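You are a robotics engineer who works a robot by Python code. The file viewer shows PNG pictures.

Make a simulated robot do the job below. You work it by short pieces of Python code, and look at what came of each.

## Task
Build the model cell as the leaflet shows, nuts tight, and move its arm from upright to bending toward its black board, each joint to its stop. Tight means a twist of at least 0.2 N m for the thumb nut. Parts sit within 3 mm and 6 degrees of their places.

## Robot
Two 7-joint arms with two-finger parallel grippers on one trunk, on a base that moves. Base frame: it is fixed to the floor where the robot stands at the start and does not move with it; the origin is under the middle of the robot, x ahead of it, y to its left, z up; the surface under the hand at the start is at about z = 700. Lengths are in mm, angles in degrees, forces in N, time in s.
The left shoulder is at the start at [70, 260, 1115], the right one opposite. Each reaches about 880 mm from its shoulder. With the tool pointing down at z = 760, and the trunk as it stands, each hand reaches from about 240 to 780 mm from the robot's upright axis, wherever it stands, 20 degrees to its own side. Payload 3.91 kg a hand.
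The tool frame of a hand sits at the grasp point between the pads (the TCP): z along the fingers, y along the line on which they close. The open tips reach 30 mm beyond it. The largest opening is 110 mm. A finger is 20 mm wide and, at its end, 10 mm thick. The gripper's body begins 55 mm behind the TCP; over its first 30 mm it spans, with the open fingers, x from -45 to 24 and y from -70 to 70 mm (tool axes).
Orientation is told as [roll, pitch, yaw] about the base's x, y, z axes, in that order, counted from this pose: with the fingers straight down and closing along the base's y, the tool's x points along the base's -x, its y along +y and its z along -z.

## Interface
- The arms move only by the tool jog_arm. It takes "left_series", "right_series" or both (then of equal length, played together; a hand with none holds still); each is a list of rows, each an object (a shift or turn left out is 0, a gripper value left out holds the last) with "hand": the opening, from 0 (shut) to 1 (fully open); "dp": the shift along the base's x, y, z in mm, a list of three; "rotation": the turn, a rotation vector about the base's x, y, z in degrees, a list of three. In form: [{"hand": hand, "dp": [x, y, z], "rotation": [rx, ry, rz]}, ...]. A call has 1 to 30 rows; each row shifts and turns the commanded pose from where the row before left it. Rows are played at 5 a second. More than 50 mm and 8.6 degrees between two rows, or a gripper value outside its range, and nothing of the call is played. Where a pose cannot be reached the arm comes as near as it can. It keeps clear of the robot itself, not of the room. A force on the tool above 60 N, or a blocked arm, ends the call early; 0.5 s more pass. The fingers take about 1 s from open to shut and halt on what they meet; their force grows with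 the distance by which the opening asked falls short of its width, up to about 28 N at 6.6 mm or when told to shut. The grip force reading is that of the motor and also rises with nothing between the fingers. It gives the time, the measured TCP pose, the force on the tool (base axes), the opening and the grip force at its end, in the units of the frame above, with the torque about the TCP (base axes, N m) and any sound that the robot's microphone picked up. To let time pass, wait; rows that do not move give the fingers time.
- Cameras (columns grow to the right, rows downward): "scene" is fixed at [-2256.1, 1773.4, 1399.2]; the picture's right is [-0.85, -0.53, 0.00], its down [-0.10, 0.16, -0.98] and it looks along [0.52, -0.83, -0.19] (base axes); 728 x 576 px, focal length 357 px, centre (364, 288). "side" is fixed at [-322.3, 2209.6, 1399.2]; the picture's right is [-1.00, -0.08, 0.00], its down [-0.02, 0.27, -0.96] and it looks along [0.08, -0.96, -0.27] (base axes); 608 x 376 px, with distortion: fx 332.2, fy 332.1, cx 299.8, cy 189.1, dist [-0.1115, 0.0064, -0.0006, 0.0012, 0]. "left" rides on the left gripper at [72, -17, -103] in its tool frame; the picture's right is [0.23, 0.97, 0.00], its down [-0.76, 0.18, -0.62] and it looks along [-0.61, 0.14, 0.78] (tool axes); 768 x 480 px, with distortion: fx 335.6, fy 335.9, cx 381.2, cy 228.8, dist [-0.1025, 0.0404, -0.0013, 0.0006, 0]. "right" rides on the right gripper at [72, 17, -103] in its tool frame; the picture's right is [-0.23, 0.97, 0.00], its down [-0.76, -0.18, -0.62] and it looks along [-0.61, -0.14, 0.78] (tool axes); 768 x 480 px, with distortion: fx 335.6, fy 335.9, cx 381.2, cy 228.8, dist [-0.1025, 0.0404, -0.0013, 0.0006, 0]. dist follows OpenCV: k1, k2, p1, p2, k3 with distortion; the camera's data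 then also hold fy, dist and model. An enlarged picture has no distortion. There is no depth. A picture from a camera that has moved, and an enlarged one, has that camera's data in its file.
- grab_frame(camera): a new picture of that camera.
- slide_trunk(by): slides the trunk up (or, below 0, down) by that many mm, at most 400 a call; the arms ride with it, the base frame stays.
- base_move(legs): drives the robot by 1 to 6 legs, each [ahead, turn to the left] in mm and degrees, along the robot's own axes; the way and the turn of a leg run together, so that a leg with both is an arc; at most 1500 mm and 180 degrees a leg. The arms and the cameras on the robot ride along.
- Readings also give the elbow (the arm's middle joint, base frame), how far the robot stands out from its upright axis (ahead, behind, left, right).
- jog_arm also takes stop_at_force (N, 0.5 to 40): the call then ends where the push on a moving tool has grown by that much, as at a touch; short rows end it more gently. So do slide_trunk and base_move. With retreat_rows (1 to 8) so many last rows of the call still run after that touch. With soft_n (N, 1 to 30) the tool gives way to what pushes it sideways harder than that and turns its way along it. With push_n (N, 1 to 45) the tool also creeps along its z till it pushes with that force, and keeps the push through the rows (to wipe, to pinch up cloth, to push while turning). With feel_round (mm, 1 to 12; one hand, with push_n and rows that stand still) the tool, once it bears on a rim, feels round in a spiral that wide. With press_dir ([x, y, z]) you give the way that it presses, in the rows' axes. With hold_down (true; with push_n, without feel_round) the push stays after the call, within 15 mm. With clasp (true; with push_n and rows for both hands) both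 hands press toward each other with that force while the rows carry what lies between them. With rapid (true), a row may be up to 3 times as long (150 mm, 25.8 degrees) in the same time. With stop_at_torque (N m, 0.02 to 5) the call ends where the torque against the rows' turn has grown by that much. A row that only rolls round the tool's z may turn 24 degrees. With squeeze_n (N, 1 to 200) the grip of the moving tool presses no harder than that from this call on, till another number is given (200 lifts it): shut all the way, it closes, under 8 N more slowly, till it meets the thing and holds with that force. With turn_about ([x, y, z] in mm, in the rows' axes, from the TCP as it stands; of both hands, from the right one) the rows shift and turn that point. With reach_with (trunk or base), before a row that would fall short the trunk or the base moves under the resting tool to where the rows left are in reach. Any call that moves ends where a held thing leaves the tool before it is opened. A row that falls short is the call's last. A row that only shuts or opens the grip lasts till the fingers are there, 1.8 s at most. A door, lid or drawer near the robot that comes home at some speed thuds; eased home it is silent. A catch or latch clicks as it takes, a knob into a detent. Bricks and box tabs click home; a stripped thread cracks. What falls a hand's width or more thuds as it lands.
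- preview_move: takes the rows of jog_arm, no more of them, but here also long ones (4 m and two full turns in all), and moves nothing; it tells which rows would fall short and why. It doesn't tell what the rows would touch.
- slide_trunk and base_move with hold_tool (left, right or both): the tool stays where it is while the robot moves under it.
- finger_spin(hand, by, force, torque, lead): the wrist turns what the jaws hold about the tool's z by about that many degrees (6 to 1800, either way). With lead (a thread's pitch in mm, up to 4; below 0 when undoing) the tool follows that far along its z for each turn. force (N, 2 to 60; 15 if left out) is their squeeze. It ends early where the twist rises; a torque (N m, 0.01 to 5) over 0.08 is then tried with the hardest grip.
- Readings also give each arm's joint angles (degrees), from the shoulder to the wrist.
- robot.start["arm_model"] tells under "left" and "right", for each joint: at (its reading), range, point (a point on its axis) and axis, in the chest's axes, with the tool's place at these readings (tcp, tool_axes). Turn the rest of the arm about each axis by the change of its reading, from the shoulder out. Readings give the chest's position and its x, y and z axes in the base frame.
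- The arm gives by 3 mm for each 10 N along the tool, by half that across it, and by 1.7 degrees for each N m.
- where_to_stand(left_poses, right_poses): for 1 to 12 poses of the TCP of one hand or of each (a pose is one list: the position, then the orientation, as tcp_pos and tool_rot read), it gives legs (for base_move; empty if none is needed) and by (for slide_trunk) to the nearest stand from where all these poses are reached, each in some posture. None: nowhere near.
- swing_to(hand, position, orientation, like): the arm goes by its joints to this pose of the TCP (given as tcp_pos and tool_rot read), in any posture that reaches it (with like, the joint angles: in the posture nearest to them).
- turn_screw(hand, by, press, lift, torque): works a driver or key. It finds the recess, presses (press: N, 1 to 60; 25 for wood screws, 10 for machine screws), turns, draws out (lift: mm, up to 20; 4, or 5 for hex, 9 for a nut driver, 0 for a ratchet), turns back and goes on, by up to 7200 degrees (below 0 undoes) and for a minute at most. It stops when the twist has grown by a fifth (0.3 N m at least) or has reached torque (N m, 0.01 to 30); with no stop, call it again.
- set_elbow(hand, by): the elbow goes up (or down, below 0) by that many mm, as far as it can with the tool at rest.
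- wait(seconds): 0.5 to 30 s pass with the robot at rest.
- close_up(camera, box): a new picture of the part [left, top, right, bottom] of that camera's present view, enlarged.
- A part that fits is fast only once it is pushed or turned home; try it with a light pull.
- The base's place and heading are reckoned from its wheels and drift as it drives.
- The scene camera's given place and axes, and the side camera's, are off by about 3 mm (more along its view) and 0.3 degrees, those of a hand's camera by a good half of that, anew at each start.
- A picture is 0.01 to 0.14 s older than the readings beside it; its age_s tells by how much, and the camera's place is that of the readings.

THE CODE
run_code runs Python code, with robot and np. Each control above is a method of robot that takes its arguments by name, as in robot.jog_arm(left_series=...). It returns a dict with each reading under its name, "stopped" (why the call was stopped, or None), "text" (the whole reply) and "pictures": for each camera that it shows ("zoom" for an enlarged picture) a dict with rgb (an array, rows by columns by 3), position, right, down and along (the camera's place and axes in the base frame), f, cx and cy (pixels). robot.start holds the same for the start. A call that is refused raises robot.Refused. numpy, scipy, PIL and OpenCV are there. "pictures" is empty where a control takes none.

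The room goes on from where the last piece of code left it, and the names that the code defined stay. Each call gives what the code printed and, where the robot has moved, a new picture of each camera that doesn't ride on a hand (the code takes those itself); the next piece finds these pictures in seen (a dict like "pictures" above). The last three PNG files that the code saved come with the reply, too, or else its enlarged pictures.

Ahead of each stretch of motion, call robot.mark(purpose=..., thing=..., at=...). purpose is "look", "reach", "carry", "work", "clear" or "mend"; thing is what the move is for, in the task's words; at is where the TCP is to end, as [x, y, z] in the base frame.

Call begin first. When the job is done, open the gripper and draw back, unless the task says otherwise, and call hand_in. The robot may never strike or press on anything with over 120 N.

Request:
begin()

```text
The code runs in /workdir/runs/start0.
time: 0.0
left_tcp_pos: [557.5, 301.4, 1046.9]
left_tool_rot: [0.0, 0.1, 0.0]
left_force: [0.5, -0.3, 0.9]
left_ft_torque: [-0.02, -0.03, -0.03]
left_grip_width: 110.2
left_grasp_force: 0.1
left_joint angles: [127.2, 30.8, -118.7, 88.2, -83.6, 31.5, 141.1]
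left_elbow: [349.2, 430.8, 1308.0]
right_tcp_pos: [372.4, -104.0, 1087.0]
right_tool_rot: [0.0, 0.0, 0.0]
right_force: [-0.5, 0.5, 0.8]
right_ft_torque: [-0.01, -0.01, 0.03]
right_grip_width: 110.0
right_grasp_force: 0.0
right_joint angles: [126.7, 18.3, -84.2, 123.2, -83.6, 38.5, -161.1]
right_elbow: [364.1, -350.0, 1337.4]
trunk travel left (down, up): [-625.0, 315.0]
robot x, y, heading: [3.0, 0.2, -0.1]
stands out: [610.0, 284.0, 513.0, 415.0]
chest position: [-0.1, 0.7, 1115.4]
chest axes: [[1.0, 0.0, -0.0002], [0.0, 1.0, -0.0001], [0.0002, 0.0001, 1.0]]
at 0 s; pictures: scene, side
```

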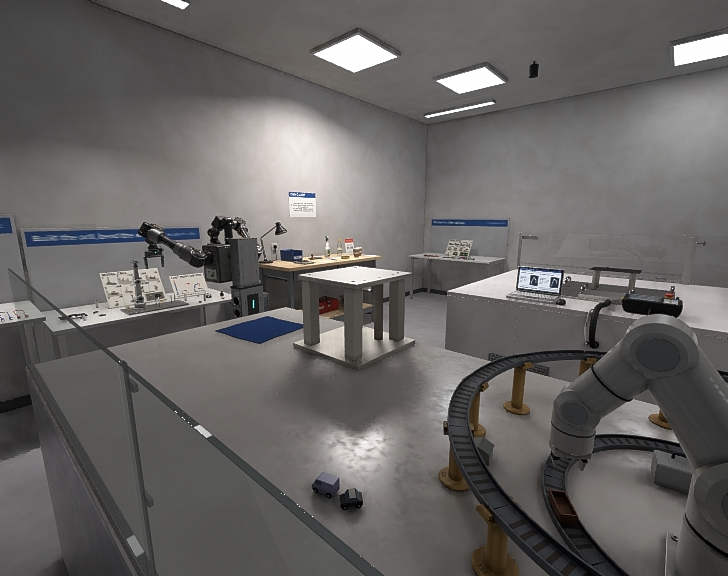

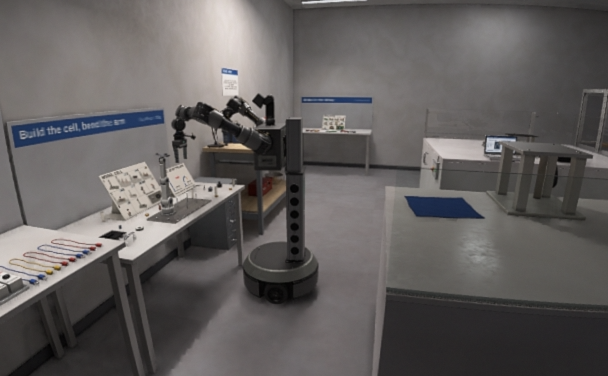

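```python
from PIL import Image
import cv2
def save(p,name):
    Image.fromarray(np.asarray(p['rgb']).astype(np.uint8)).save(name)
print(robot.start.keys())
print(robot.start['arm_model'])
L=robot.grab_frame(camera='left'); R=robot.grab_frame(camera='right')
print(L.keys()); 
pl=L['pictures']['left']; pr=R['pictures']['right']
print({k:v for k,v in pl.items() if k!='rgb'})
print({k:v for k,v in pr.items() if k!='rgb'})
save(pl,'l0.png'); save(pr,'r0.png')
z=robot.close_up(camera='side',box=[80,130,250,260]); save(z['pictures']['zoom'],'z0.png')
```

```text
dict_keys(['stopped', 'text', 'time', 'left_tcp_pos', 'left_tool_rot', 'left_force', 'left_ft_torque', 'left_grip_width', 'left_grasp_force', 'left_joint angles', 'left_elbow', 'right_tcp_pos', 'right_tool_rot', 'right_force', 'right_ft_torque', 'right_grip_width', 'right_grasp_force', 'right_joint angles', 'right_elbow', 'trunk travel left (down, up)', 'robot x, y, heading', 'stands out', 'chest position', 'chest axes', 'pictures', 'arm_model'])
{'left': {'at': [127.18, 30.82, -118.69, 88.18, -83.65, 31.49, 141.06], 'range': [[-66.0, 170.0], [-23.0, 147.0], [-147.0, 147.0], [2.0, 144.0], [-84.0, 84.0], [-115.0, 115.0], [-172.0, 172.0]], 'point': [[69.8, 187.7, 0.1], [69.8, 260.1, 0.1], [147.5, 318.2, 59.0], [348.8, 430.6, 193.1], [524.7, 276.2, 187.5], [556.3, 301.7, 121.4], [556.3, 301.7, 66.4]], 'axis': [[0.0, -1.0, -0.0001], [-0.6045, -0.0001, 0.7966], [-0.6841, -0.5123, -0.5192], [0.3344, 0.4123, -0.8475], [-0.6631, -0.536, -0.5224], [-0.6286, 0.7778, -0.0001], [-0.0002, 0.0, 1.0]], 'slides': [False, False, False, False, False, False, False], 'tcp': [556.3, 301.7, -68.6], 'tool_axes': [[-1.0, 0.0, -0.0002], [0.0, 1.0, 0.0], [0.0002, 0.0, -1.0]]}, 'right': {'at': [126.74, 18.32, -84.17, 123.19, -83.65, 38.48, -161.07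], 'range': [[-66.0, 170.0], [-23.0, 147.0], [-147.0, 147.0], [2.0, 144.0], [-84.0, 84.0], [-115.0, 115.0], [-172.0, 172.0]], 'point': [[69.8, -187.9, 0.1], [69.8, -260.2, 0.1], [156.2, -295.9, 64.5], [363.5, -349.9, 223.3], [326.7, -118.7, 222.6], [372.3, -103.0, 161.9], [372.3, -103.0, 106.9]], 'axis': [[0.0, -1.0, -0.0001], [0.5983, 0.0001, -0.8013], [0.7607, -0.3143, 0.568], [-0.6208, -0.0965, 0.778], [0.7404, 0.2539, 0.6223], [-0.3247, 0.9458, 0.0005], [-0.0001, 0.0005, -1.0]], 'slides': [False, False, False, False, False, False, False], 'tcp': [372.3, -102.9, -28.1], 'tool_axes': [[-1.0, -0.0003, 0.0001], [-0.0003, 1.0, 0.0005], [-0.0001, 0.0005, -1.0]]}}
dict_keys(['stopped', 'text', 'taken', 'pictures'])
{'position': array([ 484.4,  283. , 1150.6]), 'right': array([-0.2273,  0.9738,  0.001 ]), 'down': array([0.7618, 0.1772, 0.6231]), 'along': array([ 0.6067,  0.1424, -0.7821]), 'f': 335.6, 'cx': 381.2, 'cy': 228.8, 'fy': 335.9, 'dist': array([-0.1025,  0.0404, -0.0013,  0.0006,  0.    ]), 'model': 'radial', 'age_s': 0.055}
{'position': array([ 299.2,  -87.3, 1189.2]), 'right': array([2.272e-01, 9.738e-01, 6.000e-04]), 'down': array([ 0.7618, -0.178 ,  0.6229]), 'along': array([ 0.6067, -0.1411, -0.7824]), 'f': 335.6, 'cx': 381.2, 'cy': 228.8, 'fy': 335.9, 'dist': array([-0.1025,  0.0404, -0.0013,  0.0006,  0.    ]), 'model': 'radial', 'age_s': 0.022}
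at 0 s; pictures: l0.png, r0.png, z0.png
```

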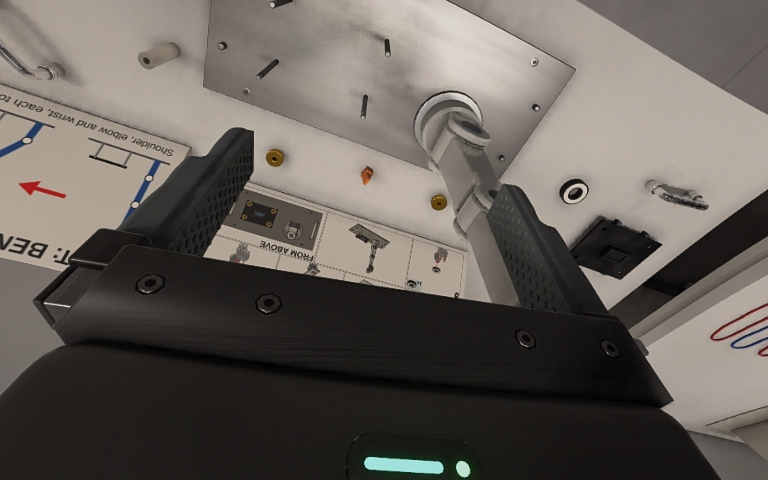

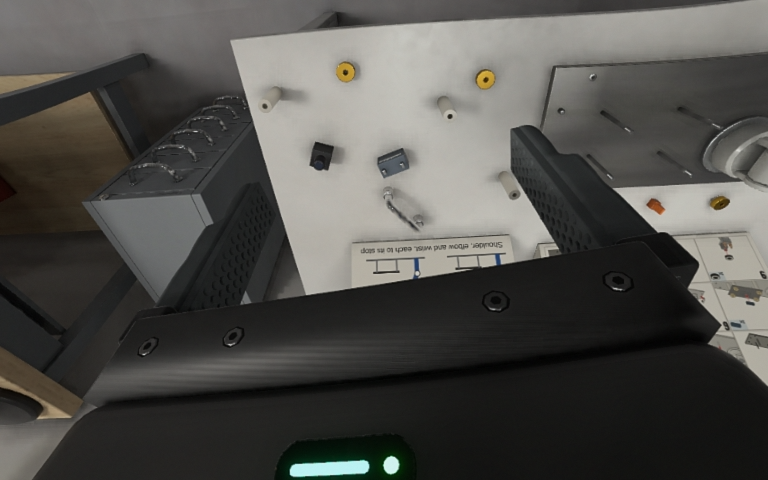

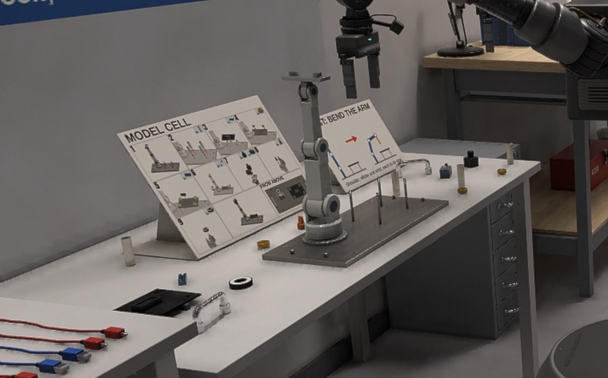

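```python
z=robot.close_up(camera='side',box=[105,150,175,205]); save(z['pictures']['zoom'],'z0.png'); print(z['pictures']['zoom']['rgb'].shape, {k:v for k,v in z['pictures']['zoom'].items() if k!='rgb'})
z=robot.close_up(camera='scene',box=[92,255,172,320]); save(z['pictures']['zoom'],'z1.png')
z=robot.close_up(camera='scene',box=[150,255,230,320]); save(z['pictures']['zoom'],'z2.png')
```

```text
(378, 608, 3) {'position': array([-322.3, 2209.6, 1399.2]), 'right': array([-0.9968, -0.0796,  0.    ]), 'down': array([-0.0217,  0.2725, -0.9619]), 'along': array([ 0.0765, -0.9589, -0.2734]), 'f': 2182.6, 'cx': 1390.9, 'cy': 267.8, 'age_s': 0.052}
at 0 s; pictures: z0.png, z1.png, z2.png
```

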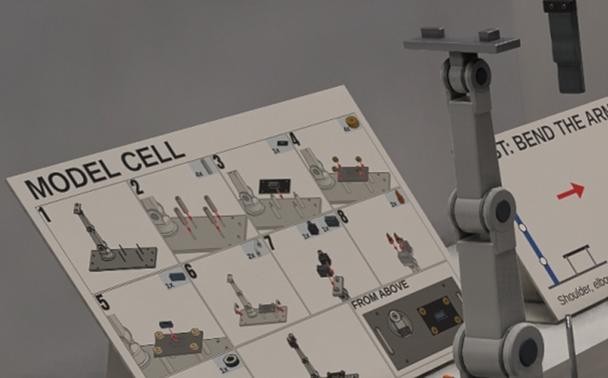

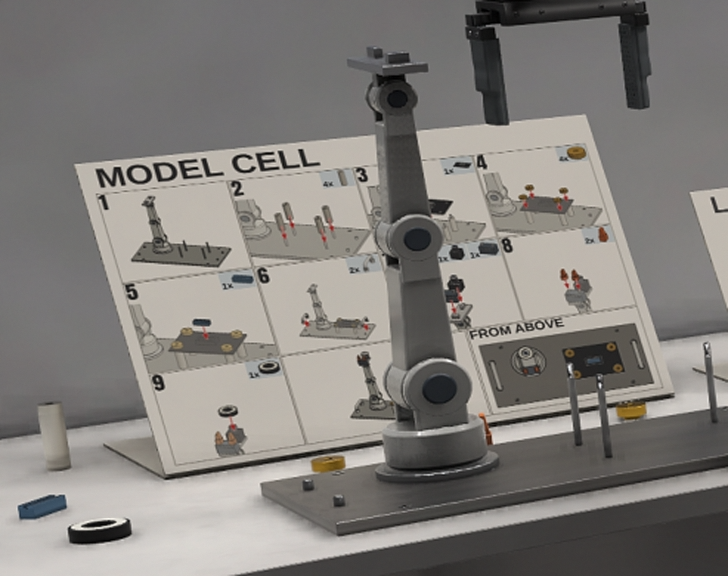

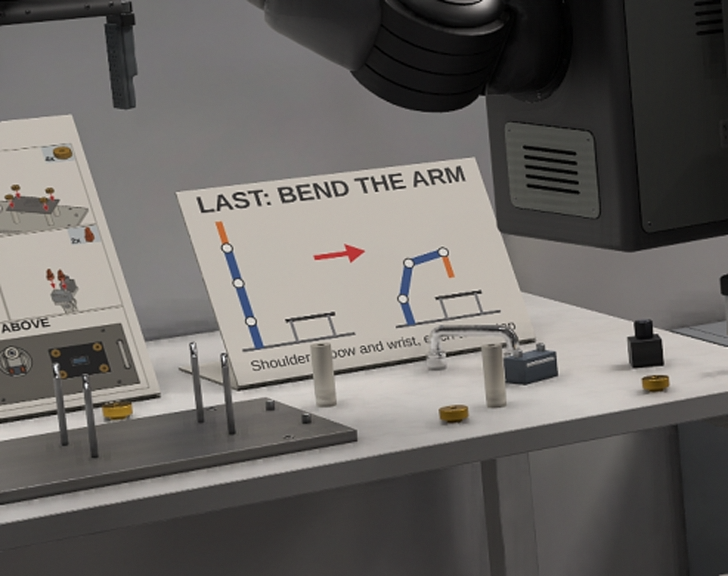

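```python
def zoom(cam,box,name,rot=False):
    z=robot.close_up(camera=cam,box=box)['pictures']['zoom']
    im=np.asarray(z['rgb']).astype(np.uint8)
    if rot: im=im[::-1,::-1]
    Image.fromarray(im).save(name)
    return z
zoom('left',[200,180,340,270],'z0.png',True)
zoom('left',[320,205,480,305],'z1.png',True)
zoom('right',[630,220,768,380],'z2.png',True)
```

```text
at 0 s; pictures: z0.png, z1.png, z2.png
```

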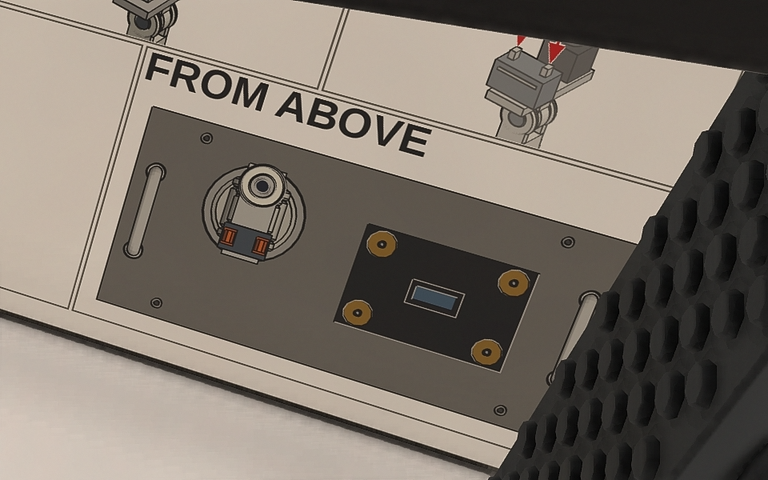

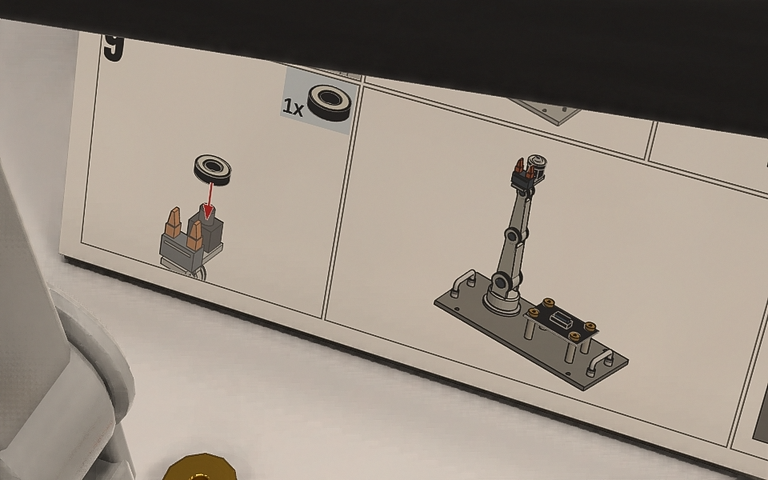

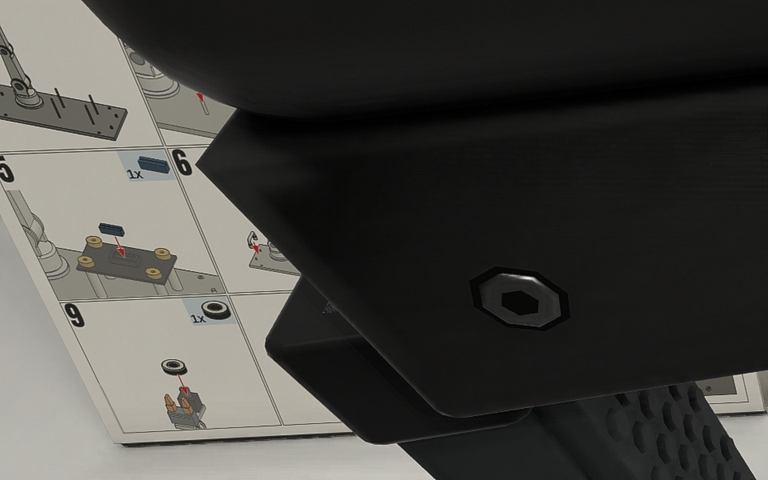

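```python
zoom('right',[295,130,440,235],'z0.png',True)
zoom('left',[540,160,730,285],'z1.png',True)
zoom('left',[200,0,580,235],'z2.png',True)
```

```text
at 0 s; pictures: z0.png, z1.png, z2.png
```

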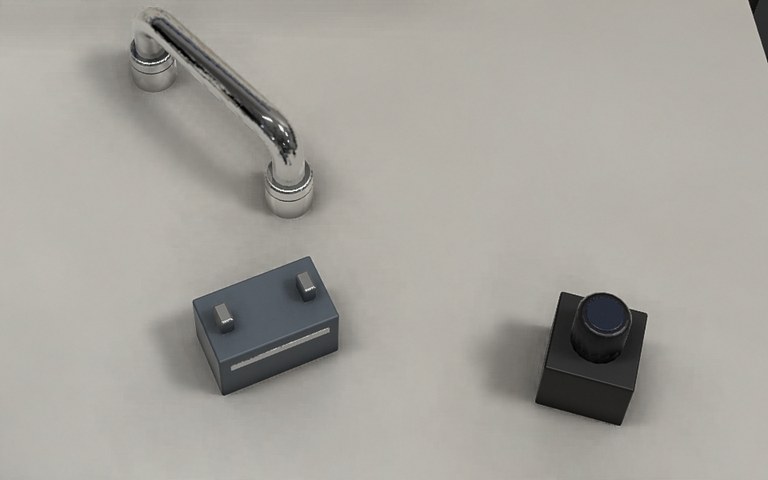

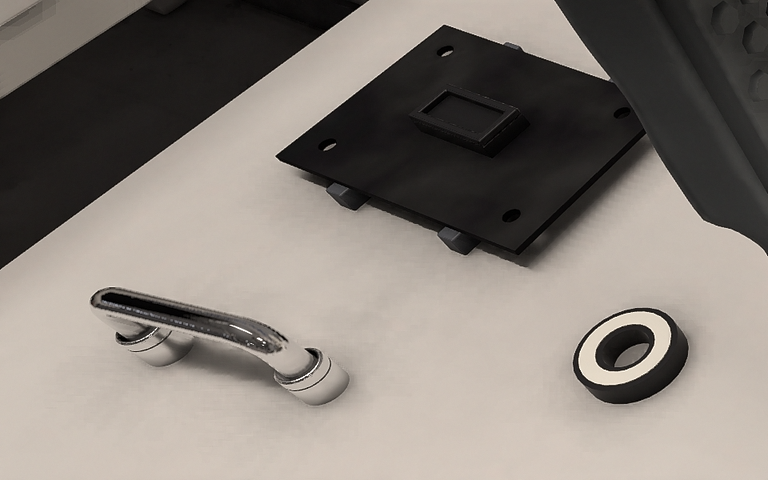

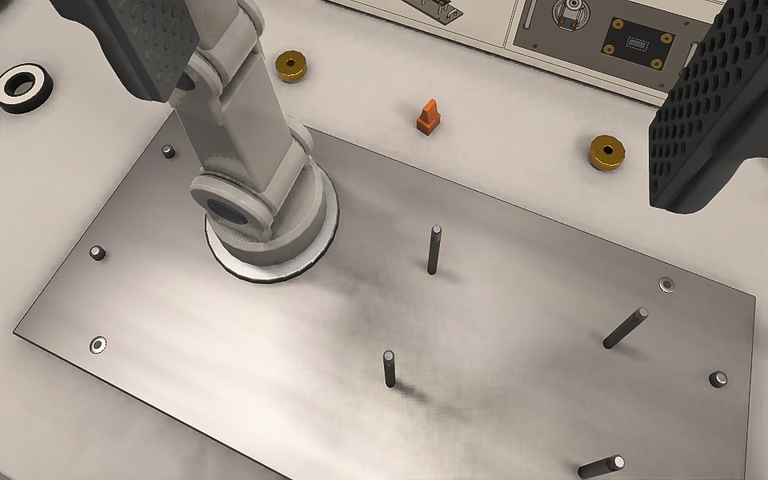

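```python
zoom('side',[118,160,158,185],'z0.png')
zoom('side',[120,175,160,200],'z1.png')
zoom('scene',[133,268,167,295],'z2.png')
```

```text
at 0 s; pictures: z0.png, z1.png, z2.png
```

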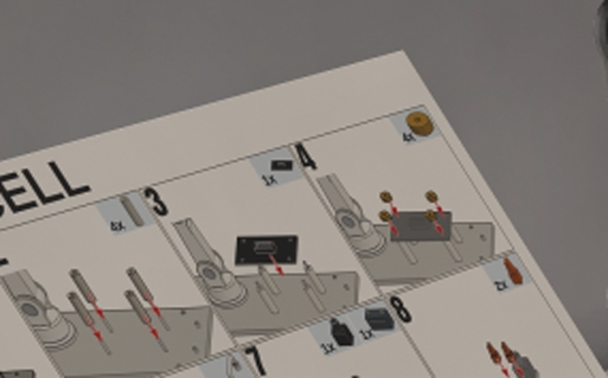

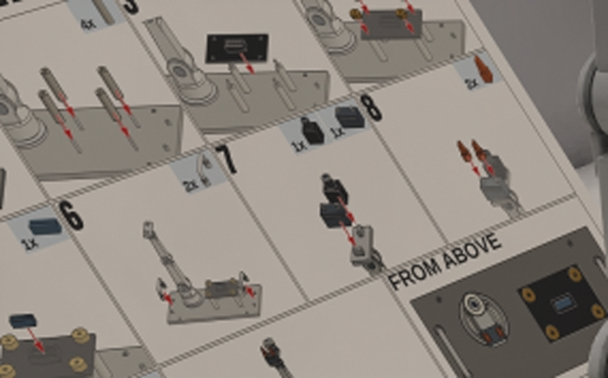

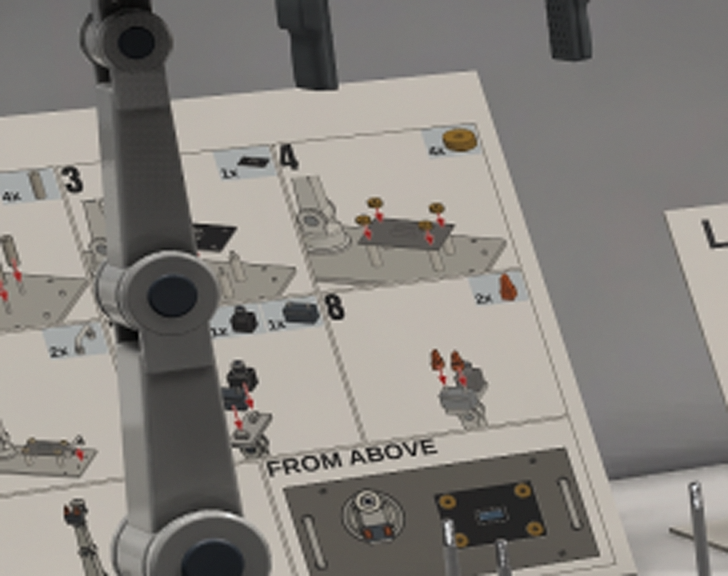

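```python
zoom('side',[95,195,175,255],'z0.png')
zoom('side',[150,170,240,228],'z1.png')
zoom('scene',[50,285,150,335],'z2.png')
```

```text
at 0 s; pictures: z0.png, z1.png, z2.png
```

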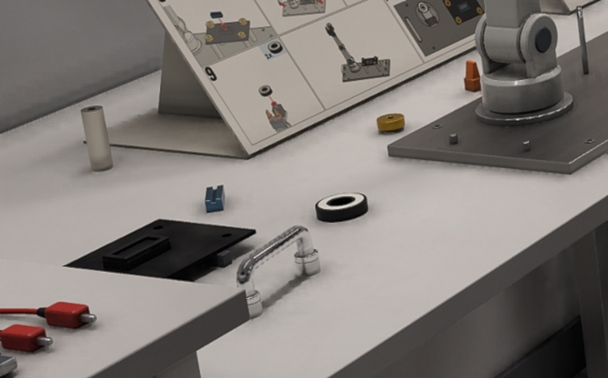

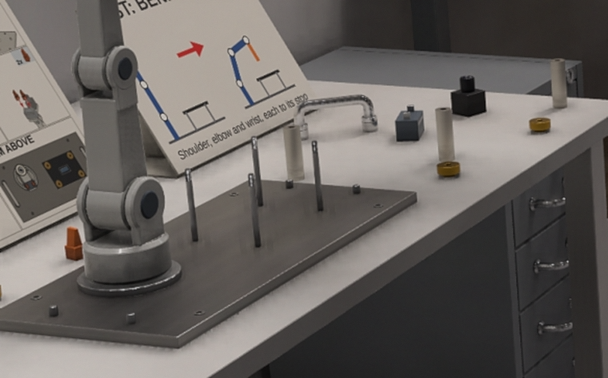

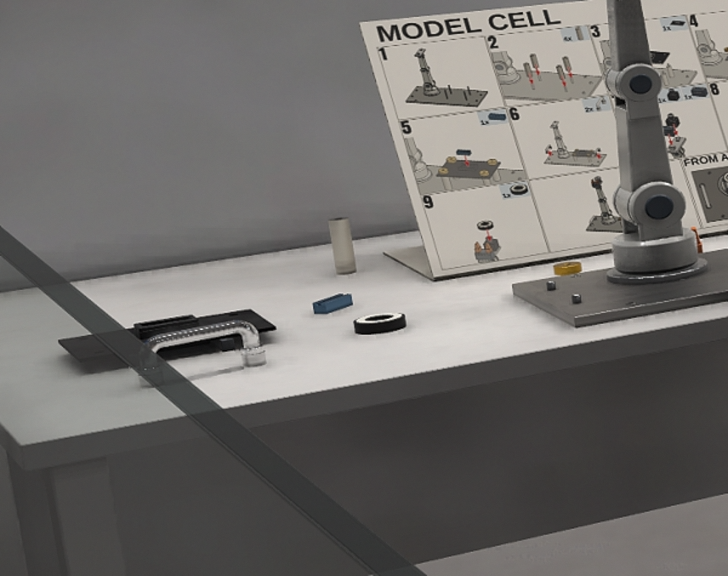

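```python
import numpy as np
from scipy.spatial.transform import Rotation as Rot
np.set_printoptions(precision=2,suppress=True,linewidth=150)
def KD(p):
    K=np.array([[p['f'],0,p['cx']],[0,p.get('fy',p['f']),p['cy']],[0,0,1.]])
    D=np.array(p.get('dist',np.zeros(5)) if p.get('dist',None) is not None else np.zeros(5),float)
    return K,D
def RC(p):
    M=np.array([p['right'],p['down'],p['along']],float)
    u,s,vt=np.linalg.svd(M); return u@vt
def ray(p,uv):
    K,D=KD(p)
    n=cv2.undistortPointsIter(np.array([[uv]],float),K,D,None,None,(3,50,1e-9))[0,0]
    d=RC(p).T@np.array([n[0],n[1],1]); return np.array(p['position'],float),d/np.linalg.norm(d)
def onz(p,uv,z):
    o,d=ray(p,uv); return o+d*(z-o[2])/d[2]
def proj(p,X):
    K,D=KD(p); X=np.atleast_2d(np.array(X,float))
    Xc=(X-np.array(p['position']))@RC(p).T
    return cv2.projectPoints(Xc,np.zeros(3),np.zeros(3),K,D)[0][:,0].squeeze()
def tri(*obs):
    A=np.zeros((3,3));b=np.zeros(3);rs=[]
    for p,uv in obs:
        o,d=ray(p,uv);P=np.eye(3)-np.outer(d,d);A+=P;b+=P@o;rs.append((o,P))
    X=np.linalg.solve(A,b)
    return X,np.array([np.linalg.norm(P@(X-o)) for o,P in rs])
def ortho(p,x0,x1,y0,y1,z,s=2):
    # picture: up = +x, left = +y
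    xs=np.arange(x1,x0,-1/s); ys=np.arange(y1,y0,-1/s)
    Y,X=np.meshgrid(ys,xs)
    P=np.stack([X.ravel(),Y.ravel(),np.full(X.size,z)],1)
    K,D=KD(p); Xc=(P-np.array(p['position']))@RC(p).T
    x=Xc[:,0]/Xc[:,2]; y=Xc[:,1]/Xc[:,2]; r2=x*x+y*y
    k=1+D[0]*r2+D[1]*r2**2+D[4]*r2**3
    u=K[0,0]*(x*k+2*D[2]*x*y+D[3]*(r2+2*x*x))+K[0,2]; v=K[1,1]*(y*k+D[2]*(r2+2*y*y)+2*D[3]*x*y)+K[1,2]
    u[Xc[:,2]<=0]=-10
    return cv2.remap(np.asarray(p['rgb']).astype(np.uint8),u.reshape(X.shape).astype(np.float32),v.reshape(X.shape).astype(np.float32),cv2.INTER_CUBIC)
print(tri((pl,(275.5,157)),(robot.start['pictures']['scene'],(0,0)))[0])
print('nutL',tri((pl,(438.5,201.5)),(pr,(720,202))))
print('orange',tri((pl,(366,173)),(pr,(656,205))))
print('spacer top',tri((pl,(145,60)),(pr,(514,194))))
print('screw',tri((pl,(247,91)),(pr,(560,111))))
print('peg',tri((pl,(222,46)),(pr,(560,111))))
print('stud',tri((pl,(363,115)),(pr,(689,175))))
a=ortho(pl,380,880,-350,800,700,1); b=ortho(pr,380,880,-350,800,700,1)
Image.fromarray(np.vstack([a,b])).save('o.png')
```

```text
[ -97.03  835.44 2330.96]
nutL (array([748.11, 437.38, 714.97]), array([0.75, 0.75]))
orange (array([721.86, 316.36, 720.97]), array([0.21, 0.21]))
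spacer top (array([611.98,  47.71, 762.89]), array([1.67, 1.67]))
screw (array([591.16, 147.21, 684.5 ]), array([58.61, 58.61]))
peg (array([555.07, 126.85, 714.87]), array([38.94, 38.94]))
stud (array([615.83, 293.12, 786.87]), array([0.53, 0.53]))
at 0 s; pictures: o.png
```

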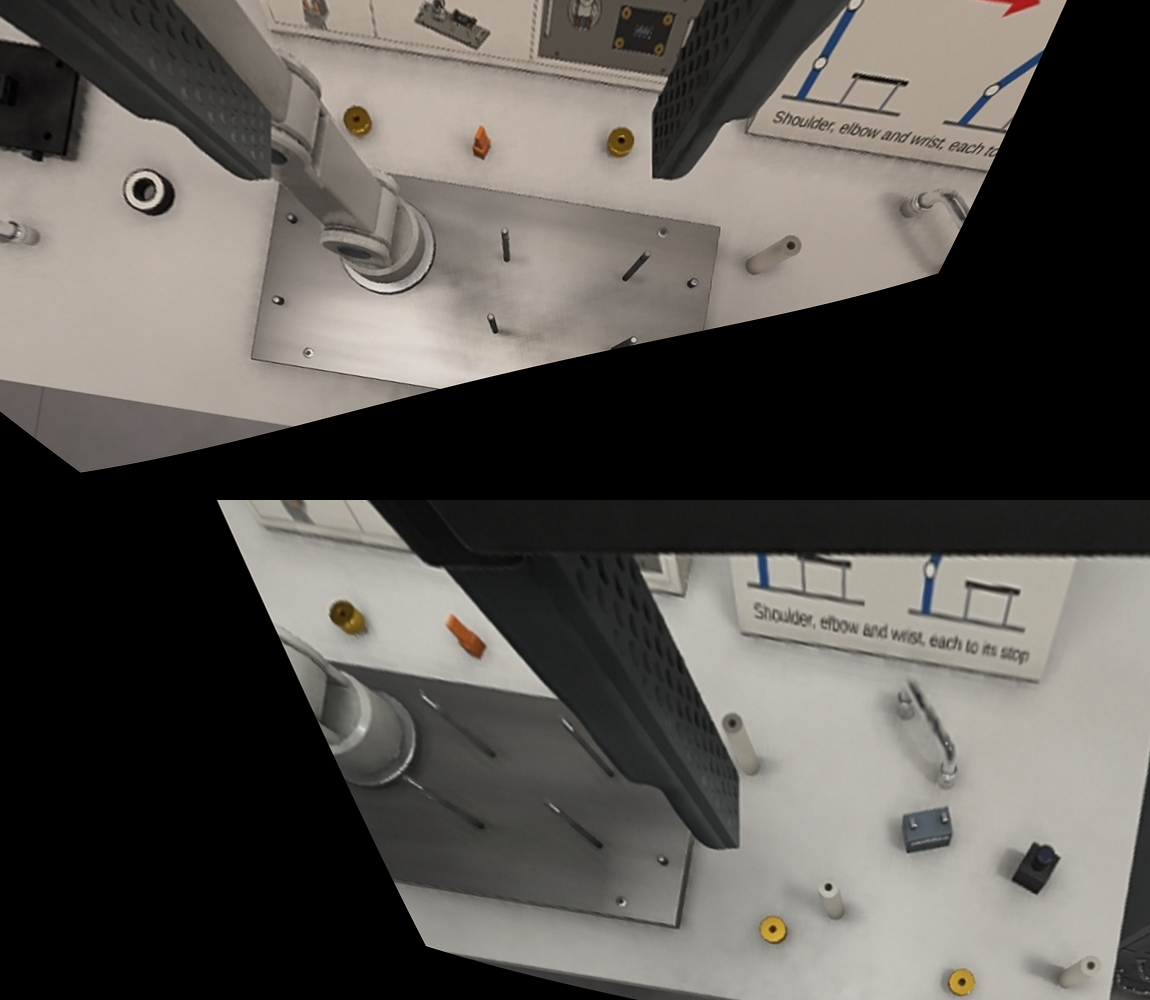

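```python
zs=zoom('scene',[125,285,165,315],'z0.png')
zd=zoom('side',[140,195,190,225],'z1.png')
for X in [(722,316,721),(748,437,715),(615.8,293,787)]:
    print(proj(zs,X),proj(zd,X))
zoom('scene',[150,280,235,315],'z2.png')
```

```text
[386.83 338.66] [257.55 150.19]
[104.53 393.2 ] [ 97.24 235.14]
[533.11 226.75] [450.03  28.04]
at 0 s; pictures: z0.png, z1.png, z2.png
```

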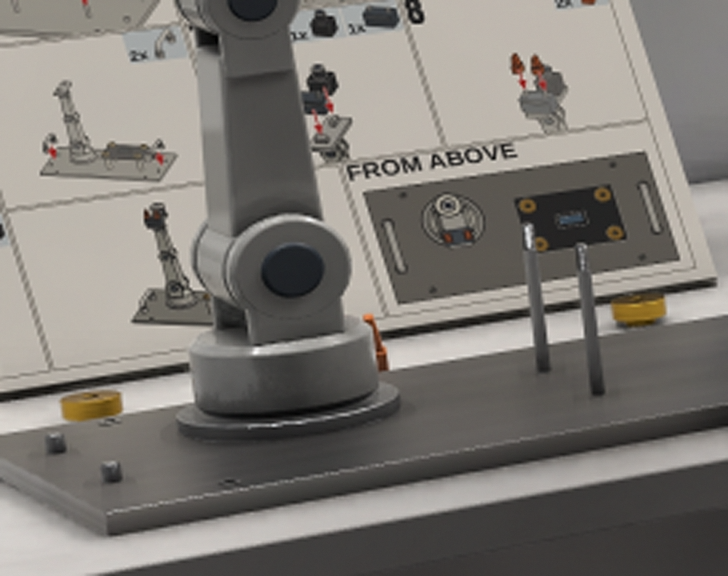

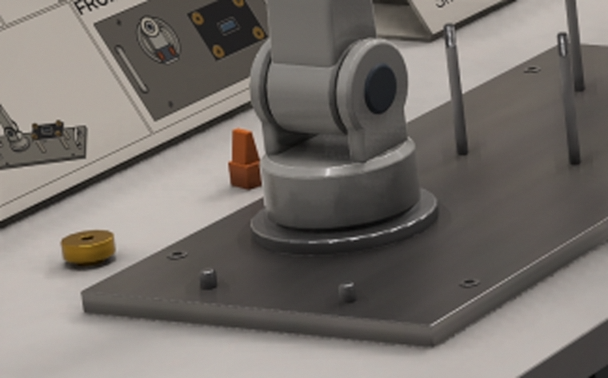

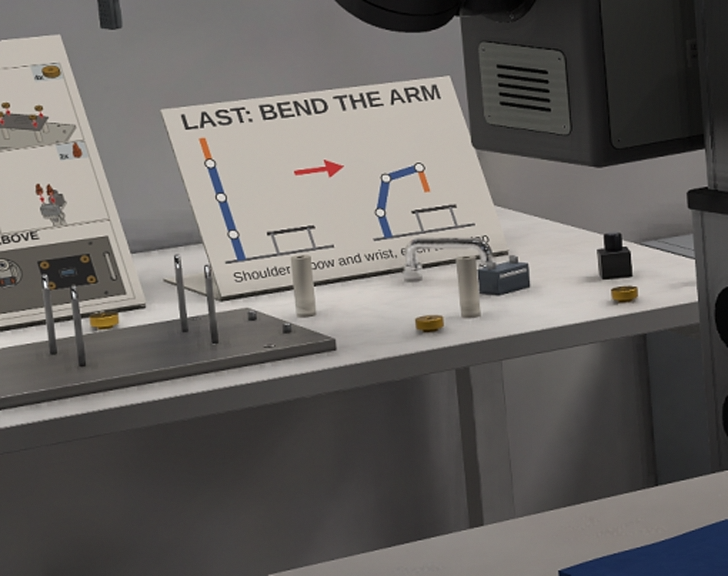

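```python
zoom('scene',[25,295,100,335],'z0.png')
zoom('side',[60,205,140,255],'z1.png')
zoom('left',[560,100,768,340],'z2.png',True)
```

```text
at 0 s; pictures: z0.png, z1.png, z2.png
```

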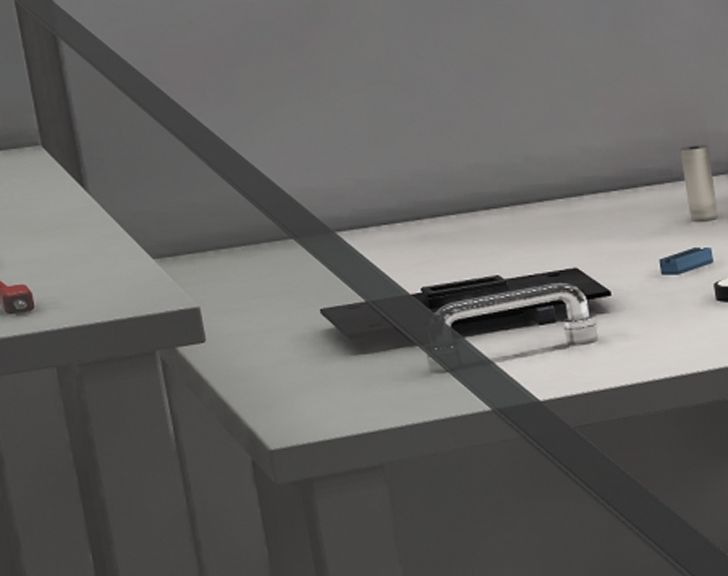

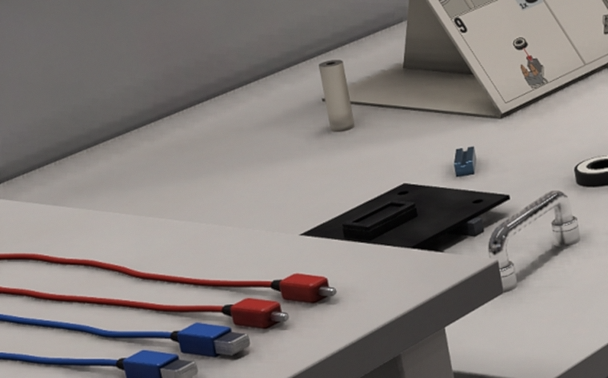

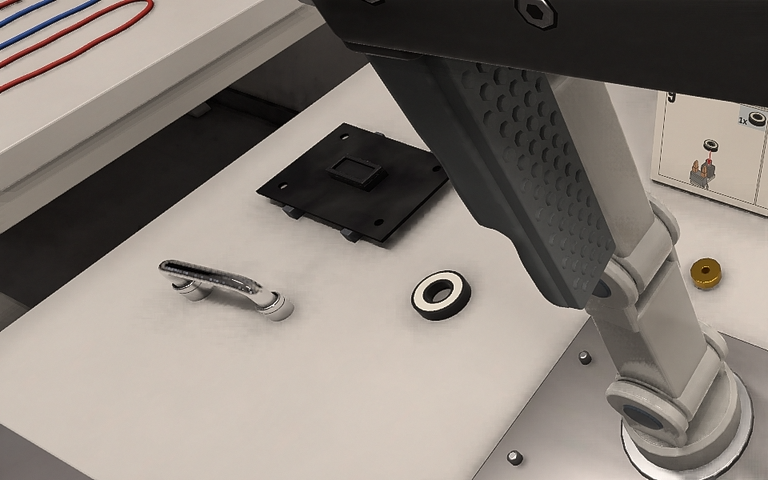

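```python
def zat(cam,X,half=64,name=None,rot=False,p=None):
    # enlarge round a world point
    if p is None: p=robot.grab_frame(camera=cam)['pictures'][cam]
    u,v=proj(p,X); H,W=np.asarray(p['rgb']).shape[:2]
    hw=half; hh=half*H/W
    u=min(max(u,hw),W-hw); v=min(max(v,hh),H-hh)
    z=robot.close_up(camera=cam,box=[int(round(u-hw)),int(round(v-hh)),int(round(u+hw)),int(round(v+hh))])['pictures']['zoom']
    if name: show(z,name)
    return z
def show(z,name,grid=50,pts=None,scale=1):
    im=np.asarray(z['rgb']).astype(np.uint8).copy()
    if scale!=1: im=cv2.resize(im,None,fx=scale,fy=scale,interpolation=cv2.INTER_CUBIC)
    H,W=im.shape[:2]
    if grid:
        for x in range(0,int(W/scale),grid):
            cv2.line(im,(int(x*scale),0),(int(x*scale),6),(255,255,0),1)
            if x%100==0: cv2.putText(im,str(x),(int(x*scale)+2,16),0,0.4,(255,255,0),1)
        for y in range(0,int(H/scale),grid):
            cv2.line(im,(0,int(y*scale)),(6,int(y*scale)),(255,255,0),1)
            if y%100==0: cv2.putText(im,str(y),(8,int(y*scale)+4),0,0.4,(255,255,0),1)
    if pts is not None:
        for q in np.atleast_2d(proj(z,pts)):
            cv2.drawMarker(im,(int(round((q[0]+.5)*scale-.5)),int(round((q[1]+.5)*scale-.5))),(255,0,255),cv2.MARKER_CROSS,7,1)
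    Image.fromarray(im).save(name)
Z0={}
Z0['L_studs']=zoom('left',[215,0,425,131],'z0.png'); show(Z0['L_studs'],'z0.png')
Z0['R_studs']=zoom('right',[545,62,755,193],'z1.png'); show(Z0['R_studs'],'z1.png')
Z0['R_sp']=zoom('right',[400,60,560,210],'z2.png'); show(Z0['R_sp'],'z2.png')
```

```text
at 0 s; pictures: z0.png, z1.png, z2.png
```

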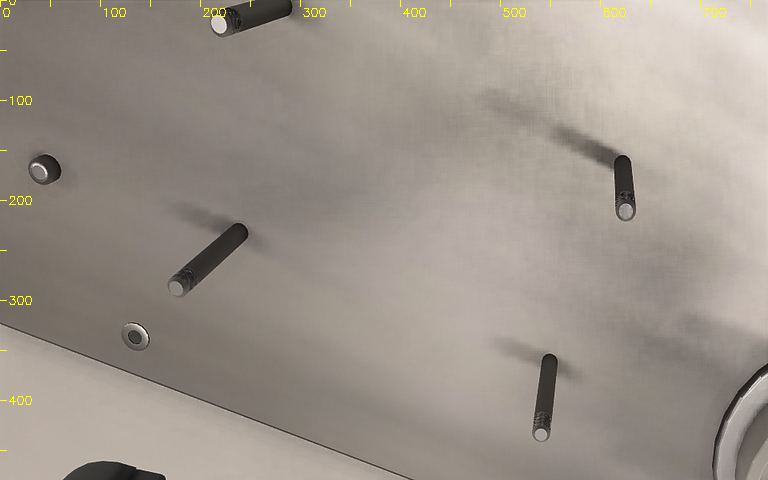

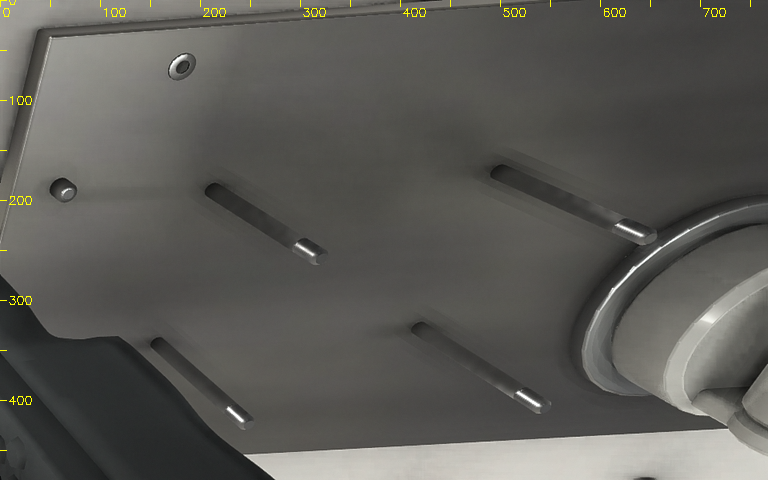

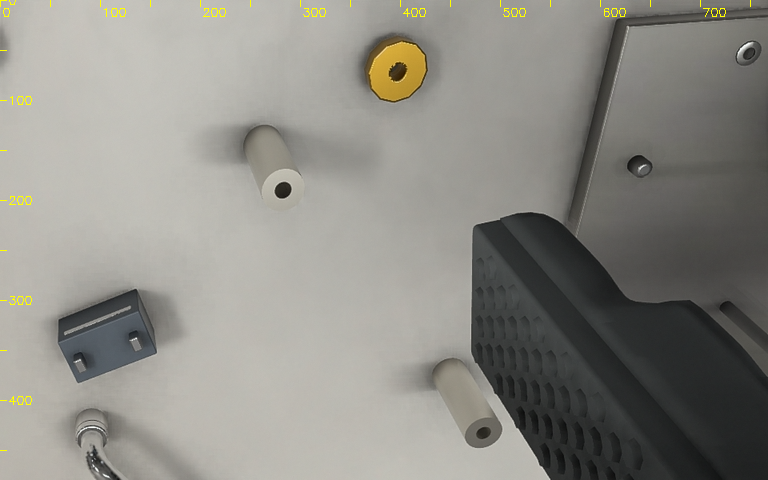

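```python
a,b=Z0['L_studs'],Z0['R_studs']
S={}
S['NR']=tri((a,(219,24)),(b,(319,258)))
S['NL']=tri((a,(625.5,211)),(b,(649,237)))
S['FR']=tri((a,(177,288)),(b,(247,423)))
S['FL']=tri((a,(541,434)),(b,(544,406)))
for k,v in S.items(): print(k,v)
print('feet',tri((a,(623,163)),(b,(498,172))),tri((a,(240,230)),(b,(157,343))),tri((a,(550,361)),(b,(419,328))))
c=Z0['R_sp']
print('spacer top', tri((pl,(145,60.5)),(c,(483.5,432.5))))
for z in (705,):
  for n,uv,h in [('spA',(483.5,432.5),57),('spB',(283,190),57),('nut1',(398,70),10)]:
    print(n,onz(c,uv,z+h))
  print('spA foot',onz(c,(451,375),z),'spB foot',onz(c,(263,143),z))
  print('spC',onz(pr,(266,106),z+57),onz(pr,(275,93),z),'nut2',onz(pr,(346,72),z+10))
  print('cam',onz(pr,(319,160),z+40),'gb',onz(pr,(393,163),z+20),'handleR',onz(pr,(389,193),z),onz(pr,(418,221),z))
  print('ring',onz(pl,(574,191),z+10),'board',onz(pl,(617,250),z+12),'handleL',onz(pl,(652,186),z),onz(pl,(690,195),z))
  print('nut3',onz(pl,(275.5,157),z+10))
  print('plate corners',onz(pl,(575,69),z+10),onz(pl,(204,85),z+10),onz(pr,(554,66),z+10))
  print('table',onz(pr,(232,41),z),onz(pr,(700,7),z),onz(pl,(578,0),z),onz(pl,(767,125),z), onz(pr,(303,290),z))
zs=zoom('side',[95,195,175,255],'z0.png'); zc=zoom('scene',[50,285,150,335],'z1.png')
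print('spD',tri((zs,(92,109)),(zc,(339,219))), onz(zs,(101,166),705), onz(zc,(346,270),705))
print('blue',tri((zs,(214,196)),(zc,(333,303))))
print('ring',tri((zs,(341,202)),(zc,(379,318))))
```

```text
NR (array([528.54, 190.9 , 790.5 ]), array([0.99, 0.99]))
NL (array([546.92, 305.2 , 791.12]), array([1.04, 1.04]))
FR (array([597.41, 180.01, 790.12]), array([1.08, 1.08]))
FL (array([615.61, 294.13, 790.91]), array([1.1, 1.1]))
feet (array([546.61, 305.08, 717.65]), array([0.38, 0.38])) (array([596.8 , 180.1 , 716.99]), array([0.46, 0.46])) (array([615.37, 294.02, 717.98]), array([0.48, 0.48]))
spacer top (array([612.4 ,  48.25, 764.32]), array([1.31, 1.31]))
spA [612.59  49.25 762.  ]
spB [469.27 -34.94 762.  ]
nut1 [446.7   24.78 715.  ]
spA foot [612.8   49.81 705.  ] spB foot [467.89 -34.75 705.  ]
spC [ 400.91 -262.73  762.  ] [ 400.41 -265.75  705.  ] nut2 [ 395.56 -157.92  715.  ]
cam [ 497.74 -226.88  745.  ] gb [ 537.78 -124.11  725.  ] handleR [ 601.96 -144.03  705.  ] [ 672.3  -105.56  705.  ]
ring [680.28 639.73 715.  ] board [771.95 792.24 717.  ] handleL [644.98 771.46 705.  ] [644.22 849.19 705.  ]
nut3 [728.58 184.62 715.  ]
plate corners [520.35 539.62 715.  ] [645.6   88.72 715.  ] [447.91 116.73 715.  ]
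table [ 322.96 -294.36  705.  ] [419.51 296.94 705.  ] [454.01 507.34 705.  ] [521.09 859.26 705.  ] [ 802.   -379.52  705.  ]
spD (array([970.24, 561.64, 761.25]), array([0.19, 0.19])) [969.63 564.07 705.  ] [967.82 563.13 705.  ]
blue (array([808.75, 637.98, 708.96]), array([1.31, 1.31]))
ring (array([682.3 , 648.36, 712.73]), array([0.33, 0.33]))
at 0 s; pictures: z0.png, z1.png
```

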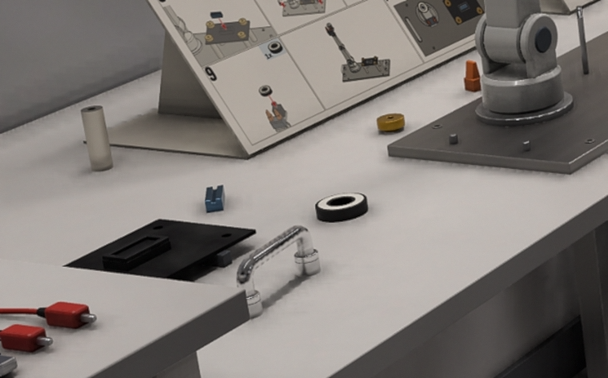

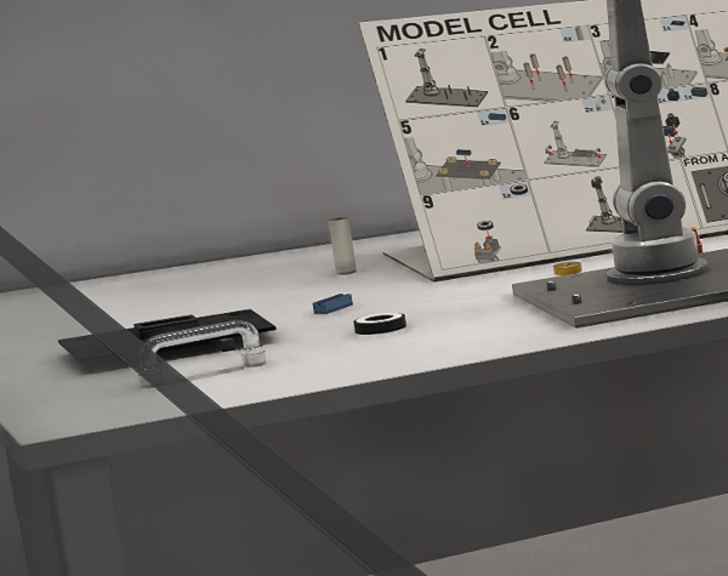

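```python
Z0['sd_top']=zoom('side',[135,95,235,175],'z0.png'); show(Z0['sd_top'],'z0.png')
Z0['sc_top']=zoom('scene',[120,215,200,280],'z1.png'); show(Z0['sc_top'],'z1.png')
Z0['sd_rob']=zoom('side',[110,80,340,320],'z2.png'); show(Z0['sd_rob'],'z2.png')
```

```text
at 0 s; pictures: z0.png, z1.png, z2.png
```

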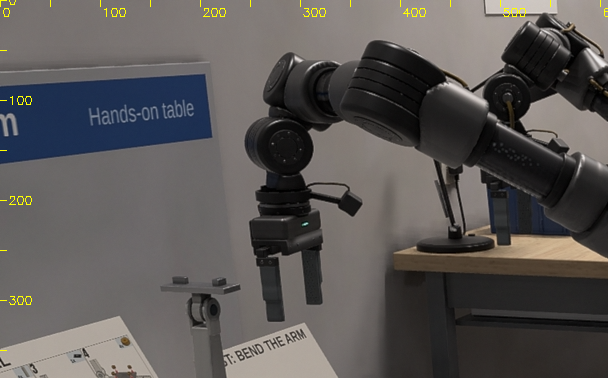

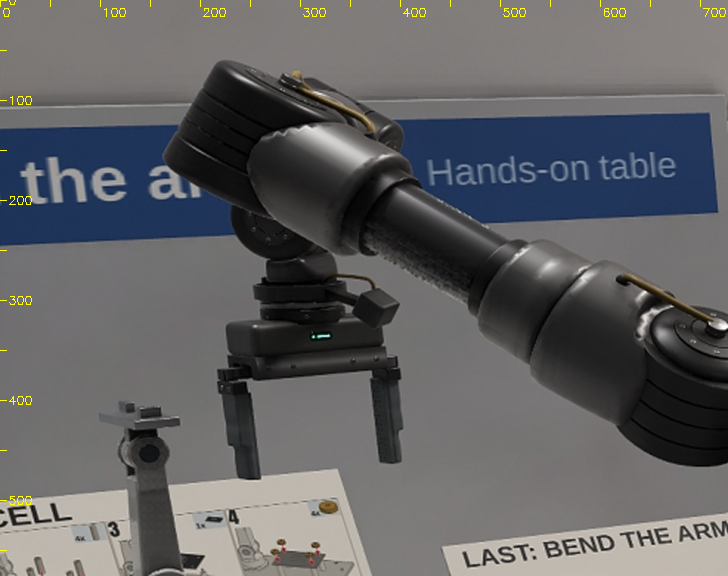

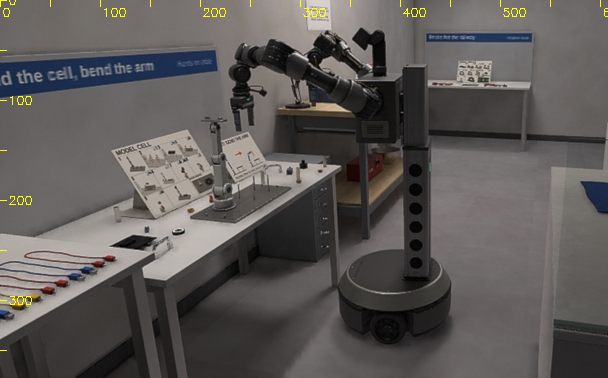

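```python
zs=zoom('side',[145,147,185,172],'z0.png'); show(zs,'z0.png')
zc=zoom('scene',[122,256,148,277],'z1.png'); show(zc,'z1.png')
Z0['sd_top2']=zs; Z0['sc_top2']=zc
print(tri((Z0['sd_top'],(212,309)),(Z0['sc_top'],(149,452))))
print(tri((Z0['sd_top'],(181,279)),(Z0['sc_top'],(126,404))), tri((Z0['sd_top'],(219,281)),(Z0['sc_top'],(149,408))))
print('left finger tip',tri((Z0['sd_top'],(276,320)),(Z0['sc_top'],(249,477))),tri((Z0['sd_top'],(314,303)),(Z0['sc_top'],(391,462))))
z=Z0['sd_rob']
def ony(p,uv,y):
    o,d=ray(p,uv); return o+d*(y-o[1])/d[1]
print('chest',ony(z,(357,143),150),ony(z,(398,143),150),'col',ony(z,(402,270),60),ony(z,(430,270),60))
print('leaflet',tri((Z0['sd_top'],(120,317)),(Z0['sc_top'],(337,469))))
zl=zoom('side',[95,145,200,225],'z2.png'); show(zl,'z2.png'); Z0['sd_leaf']=zl
```

```text
(array([ 614.61,  412.58, 1042.47]), array([0.15, 0.15]))
(array([ 653.06,  407.99, 1080.02]), array([0.43, 0.43])) (array([ 599.66,  415.53, 1080.1 ]), array([1.03, 1.03]))
left finger tip (array([ 555.75,  363.39, 1019.51]), array([0.15, 0.15])) (array([ 557.48,  240.72, 1018.5 ]), array([0.6, 0.6]))
chest [131.77 150.   930.5 ] [-47.59 150.   933.69] col [-46.12  60.   283.36] [-182.18   60.    288.94]
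leaflet (array([924.96,  94.5 , 966.27]), array([1.11, 1.11]))
at 0 s; pictures: z0.png, z1.png, z2.png
```

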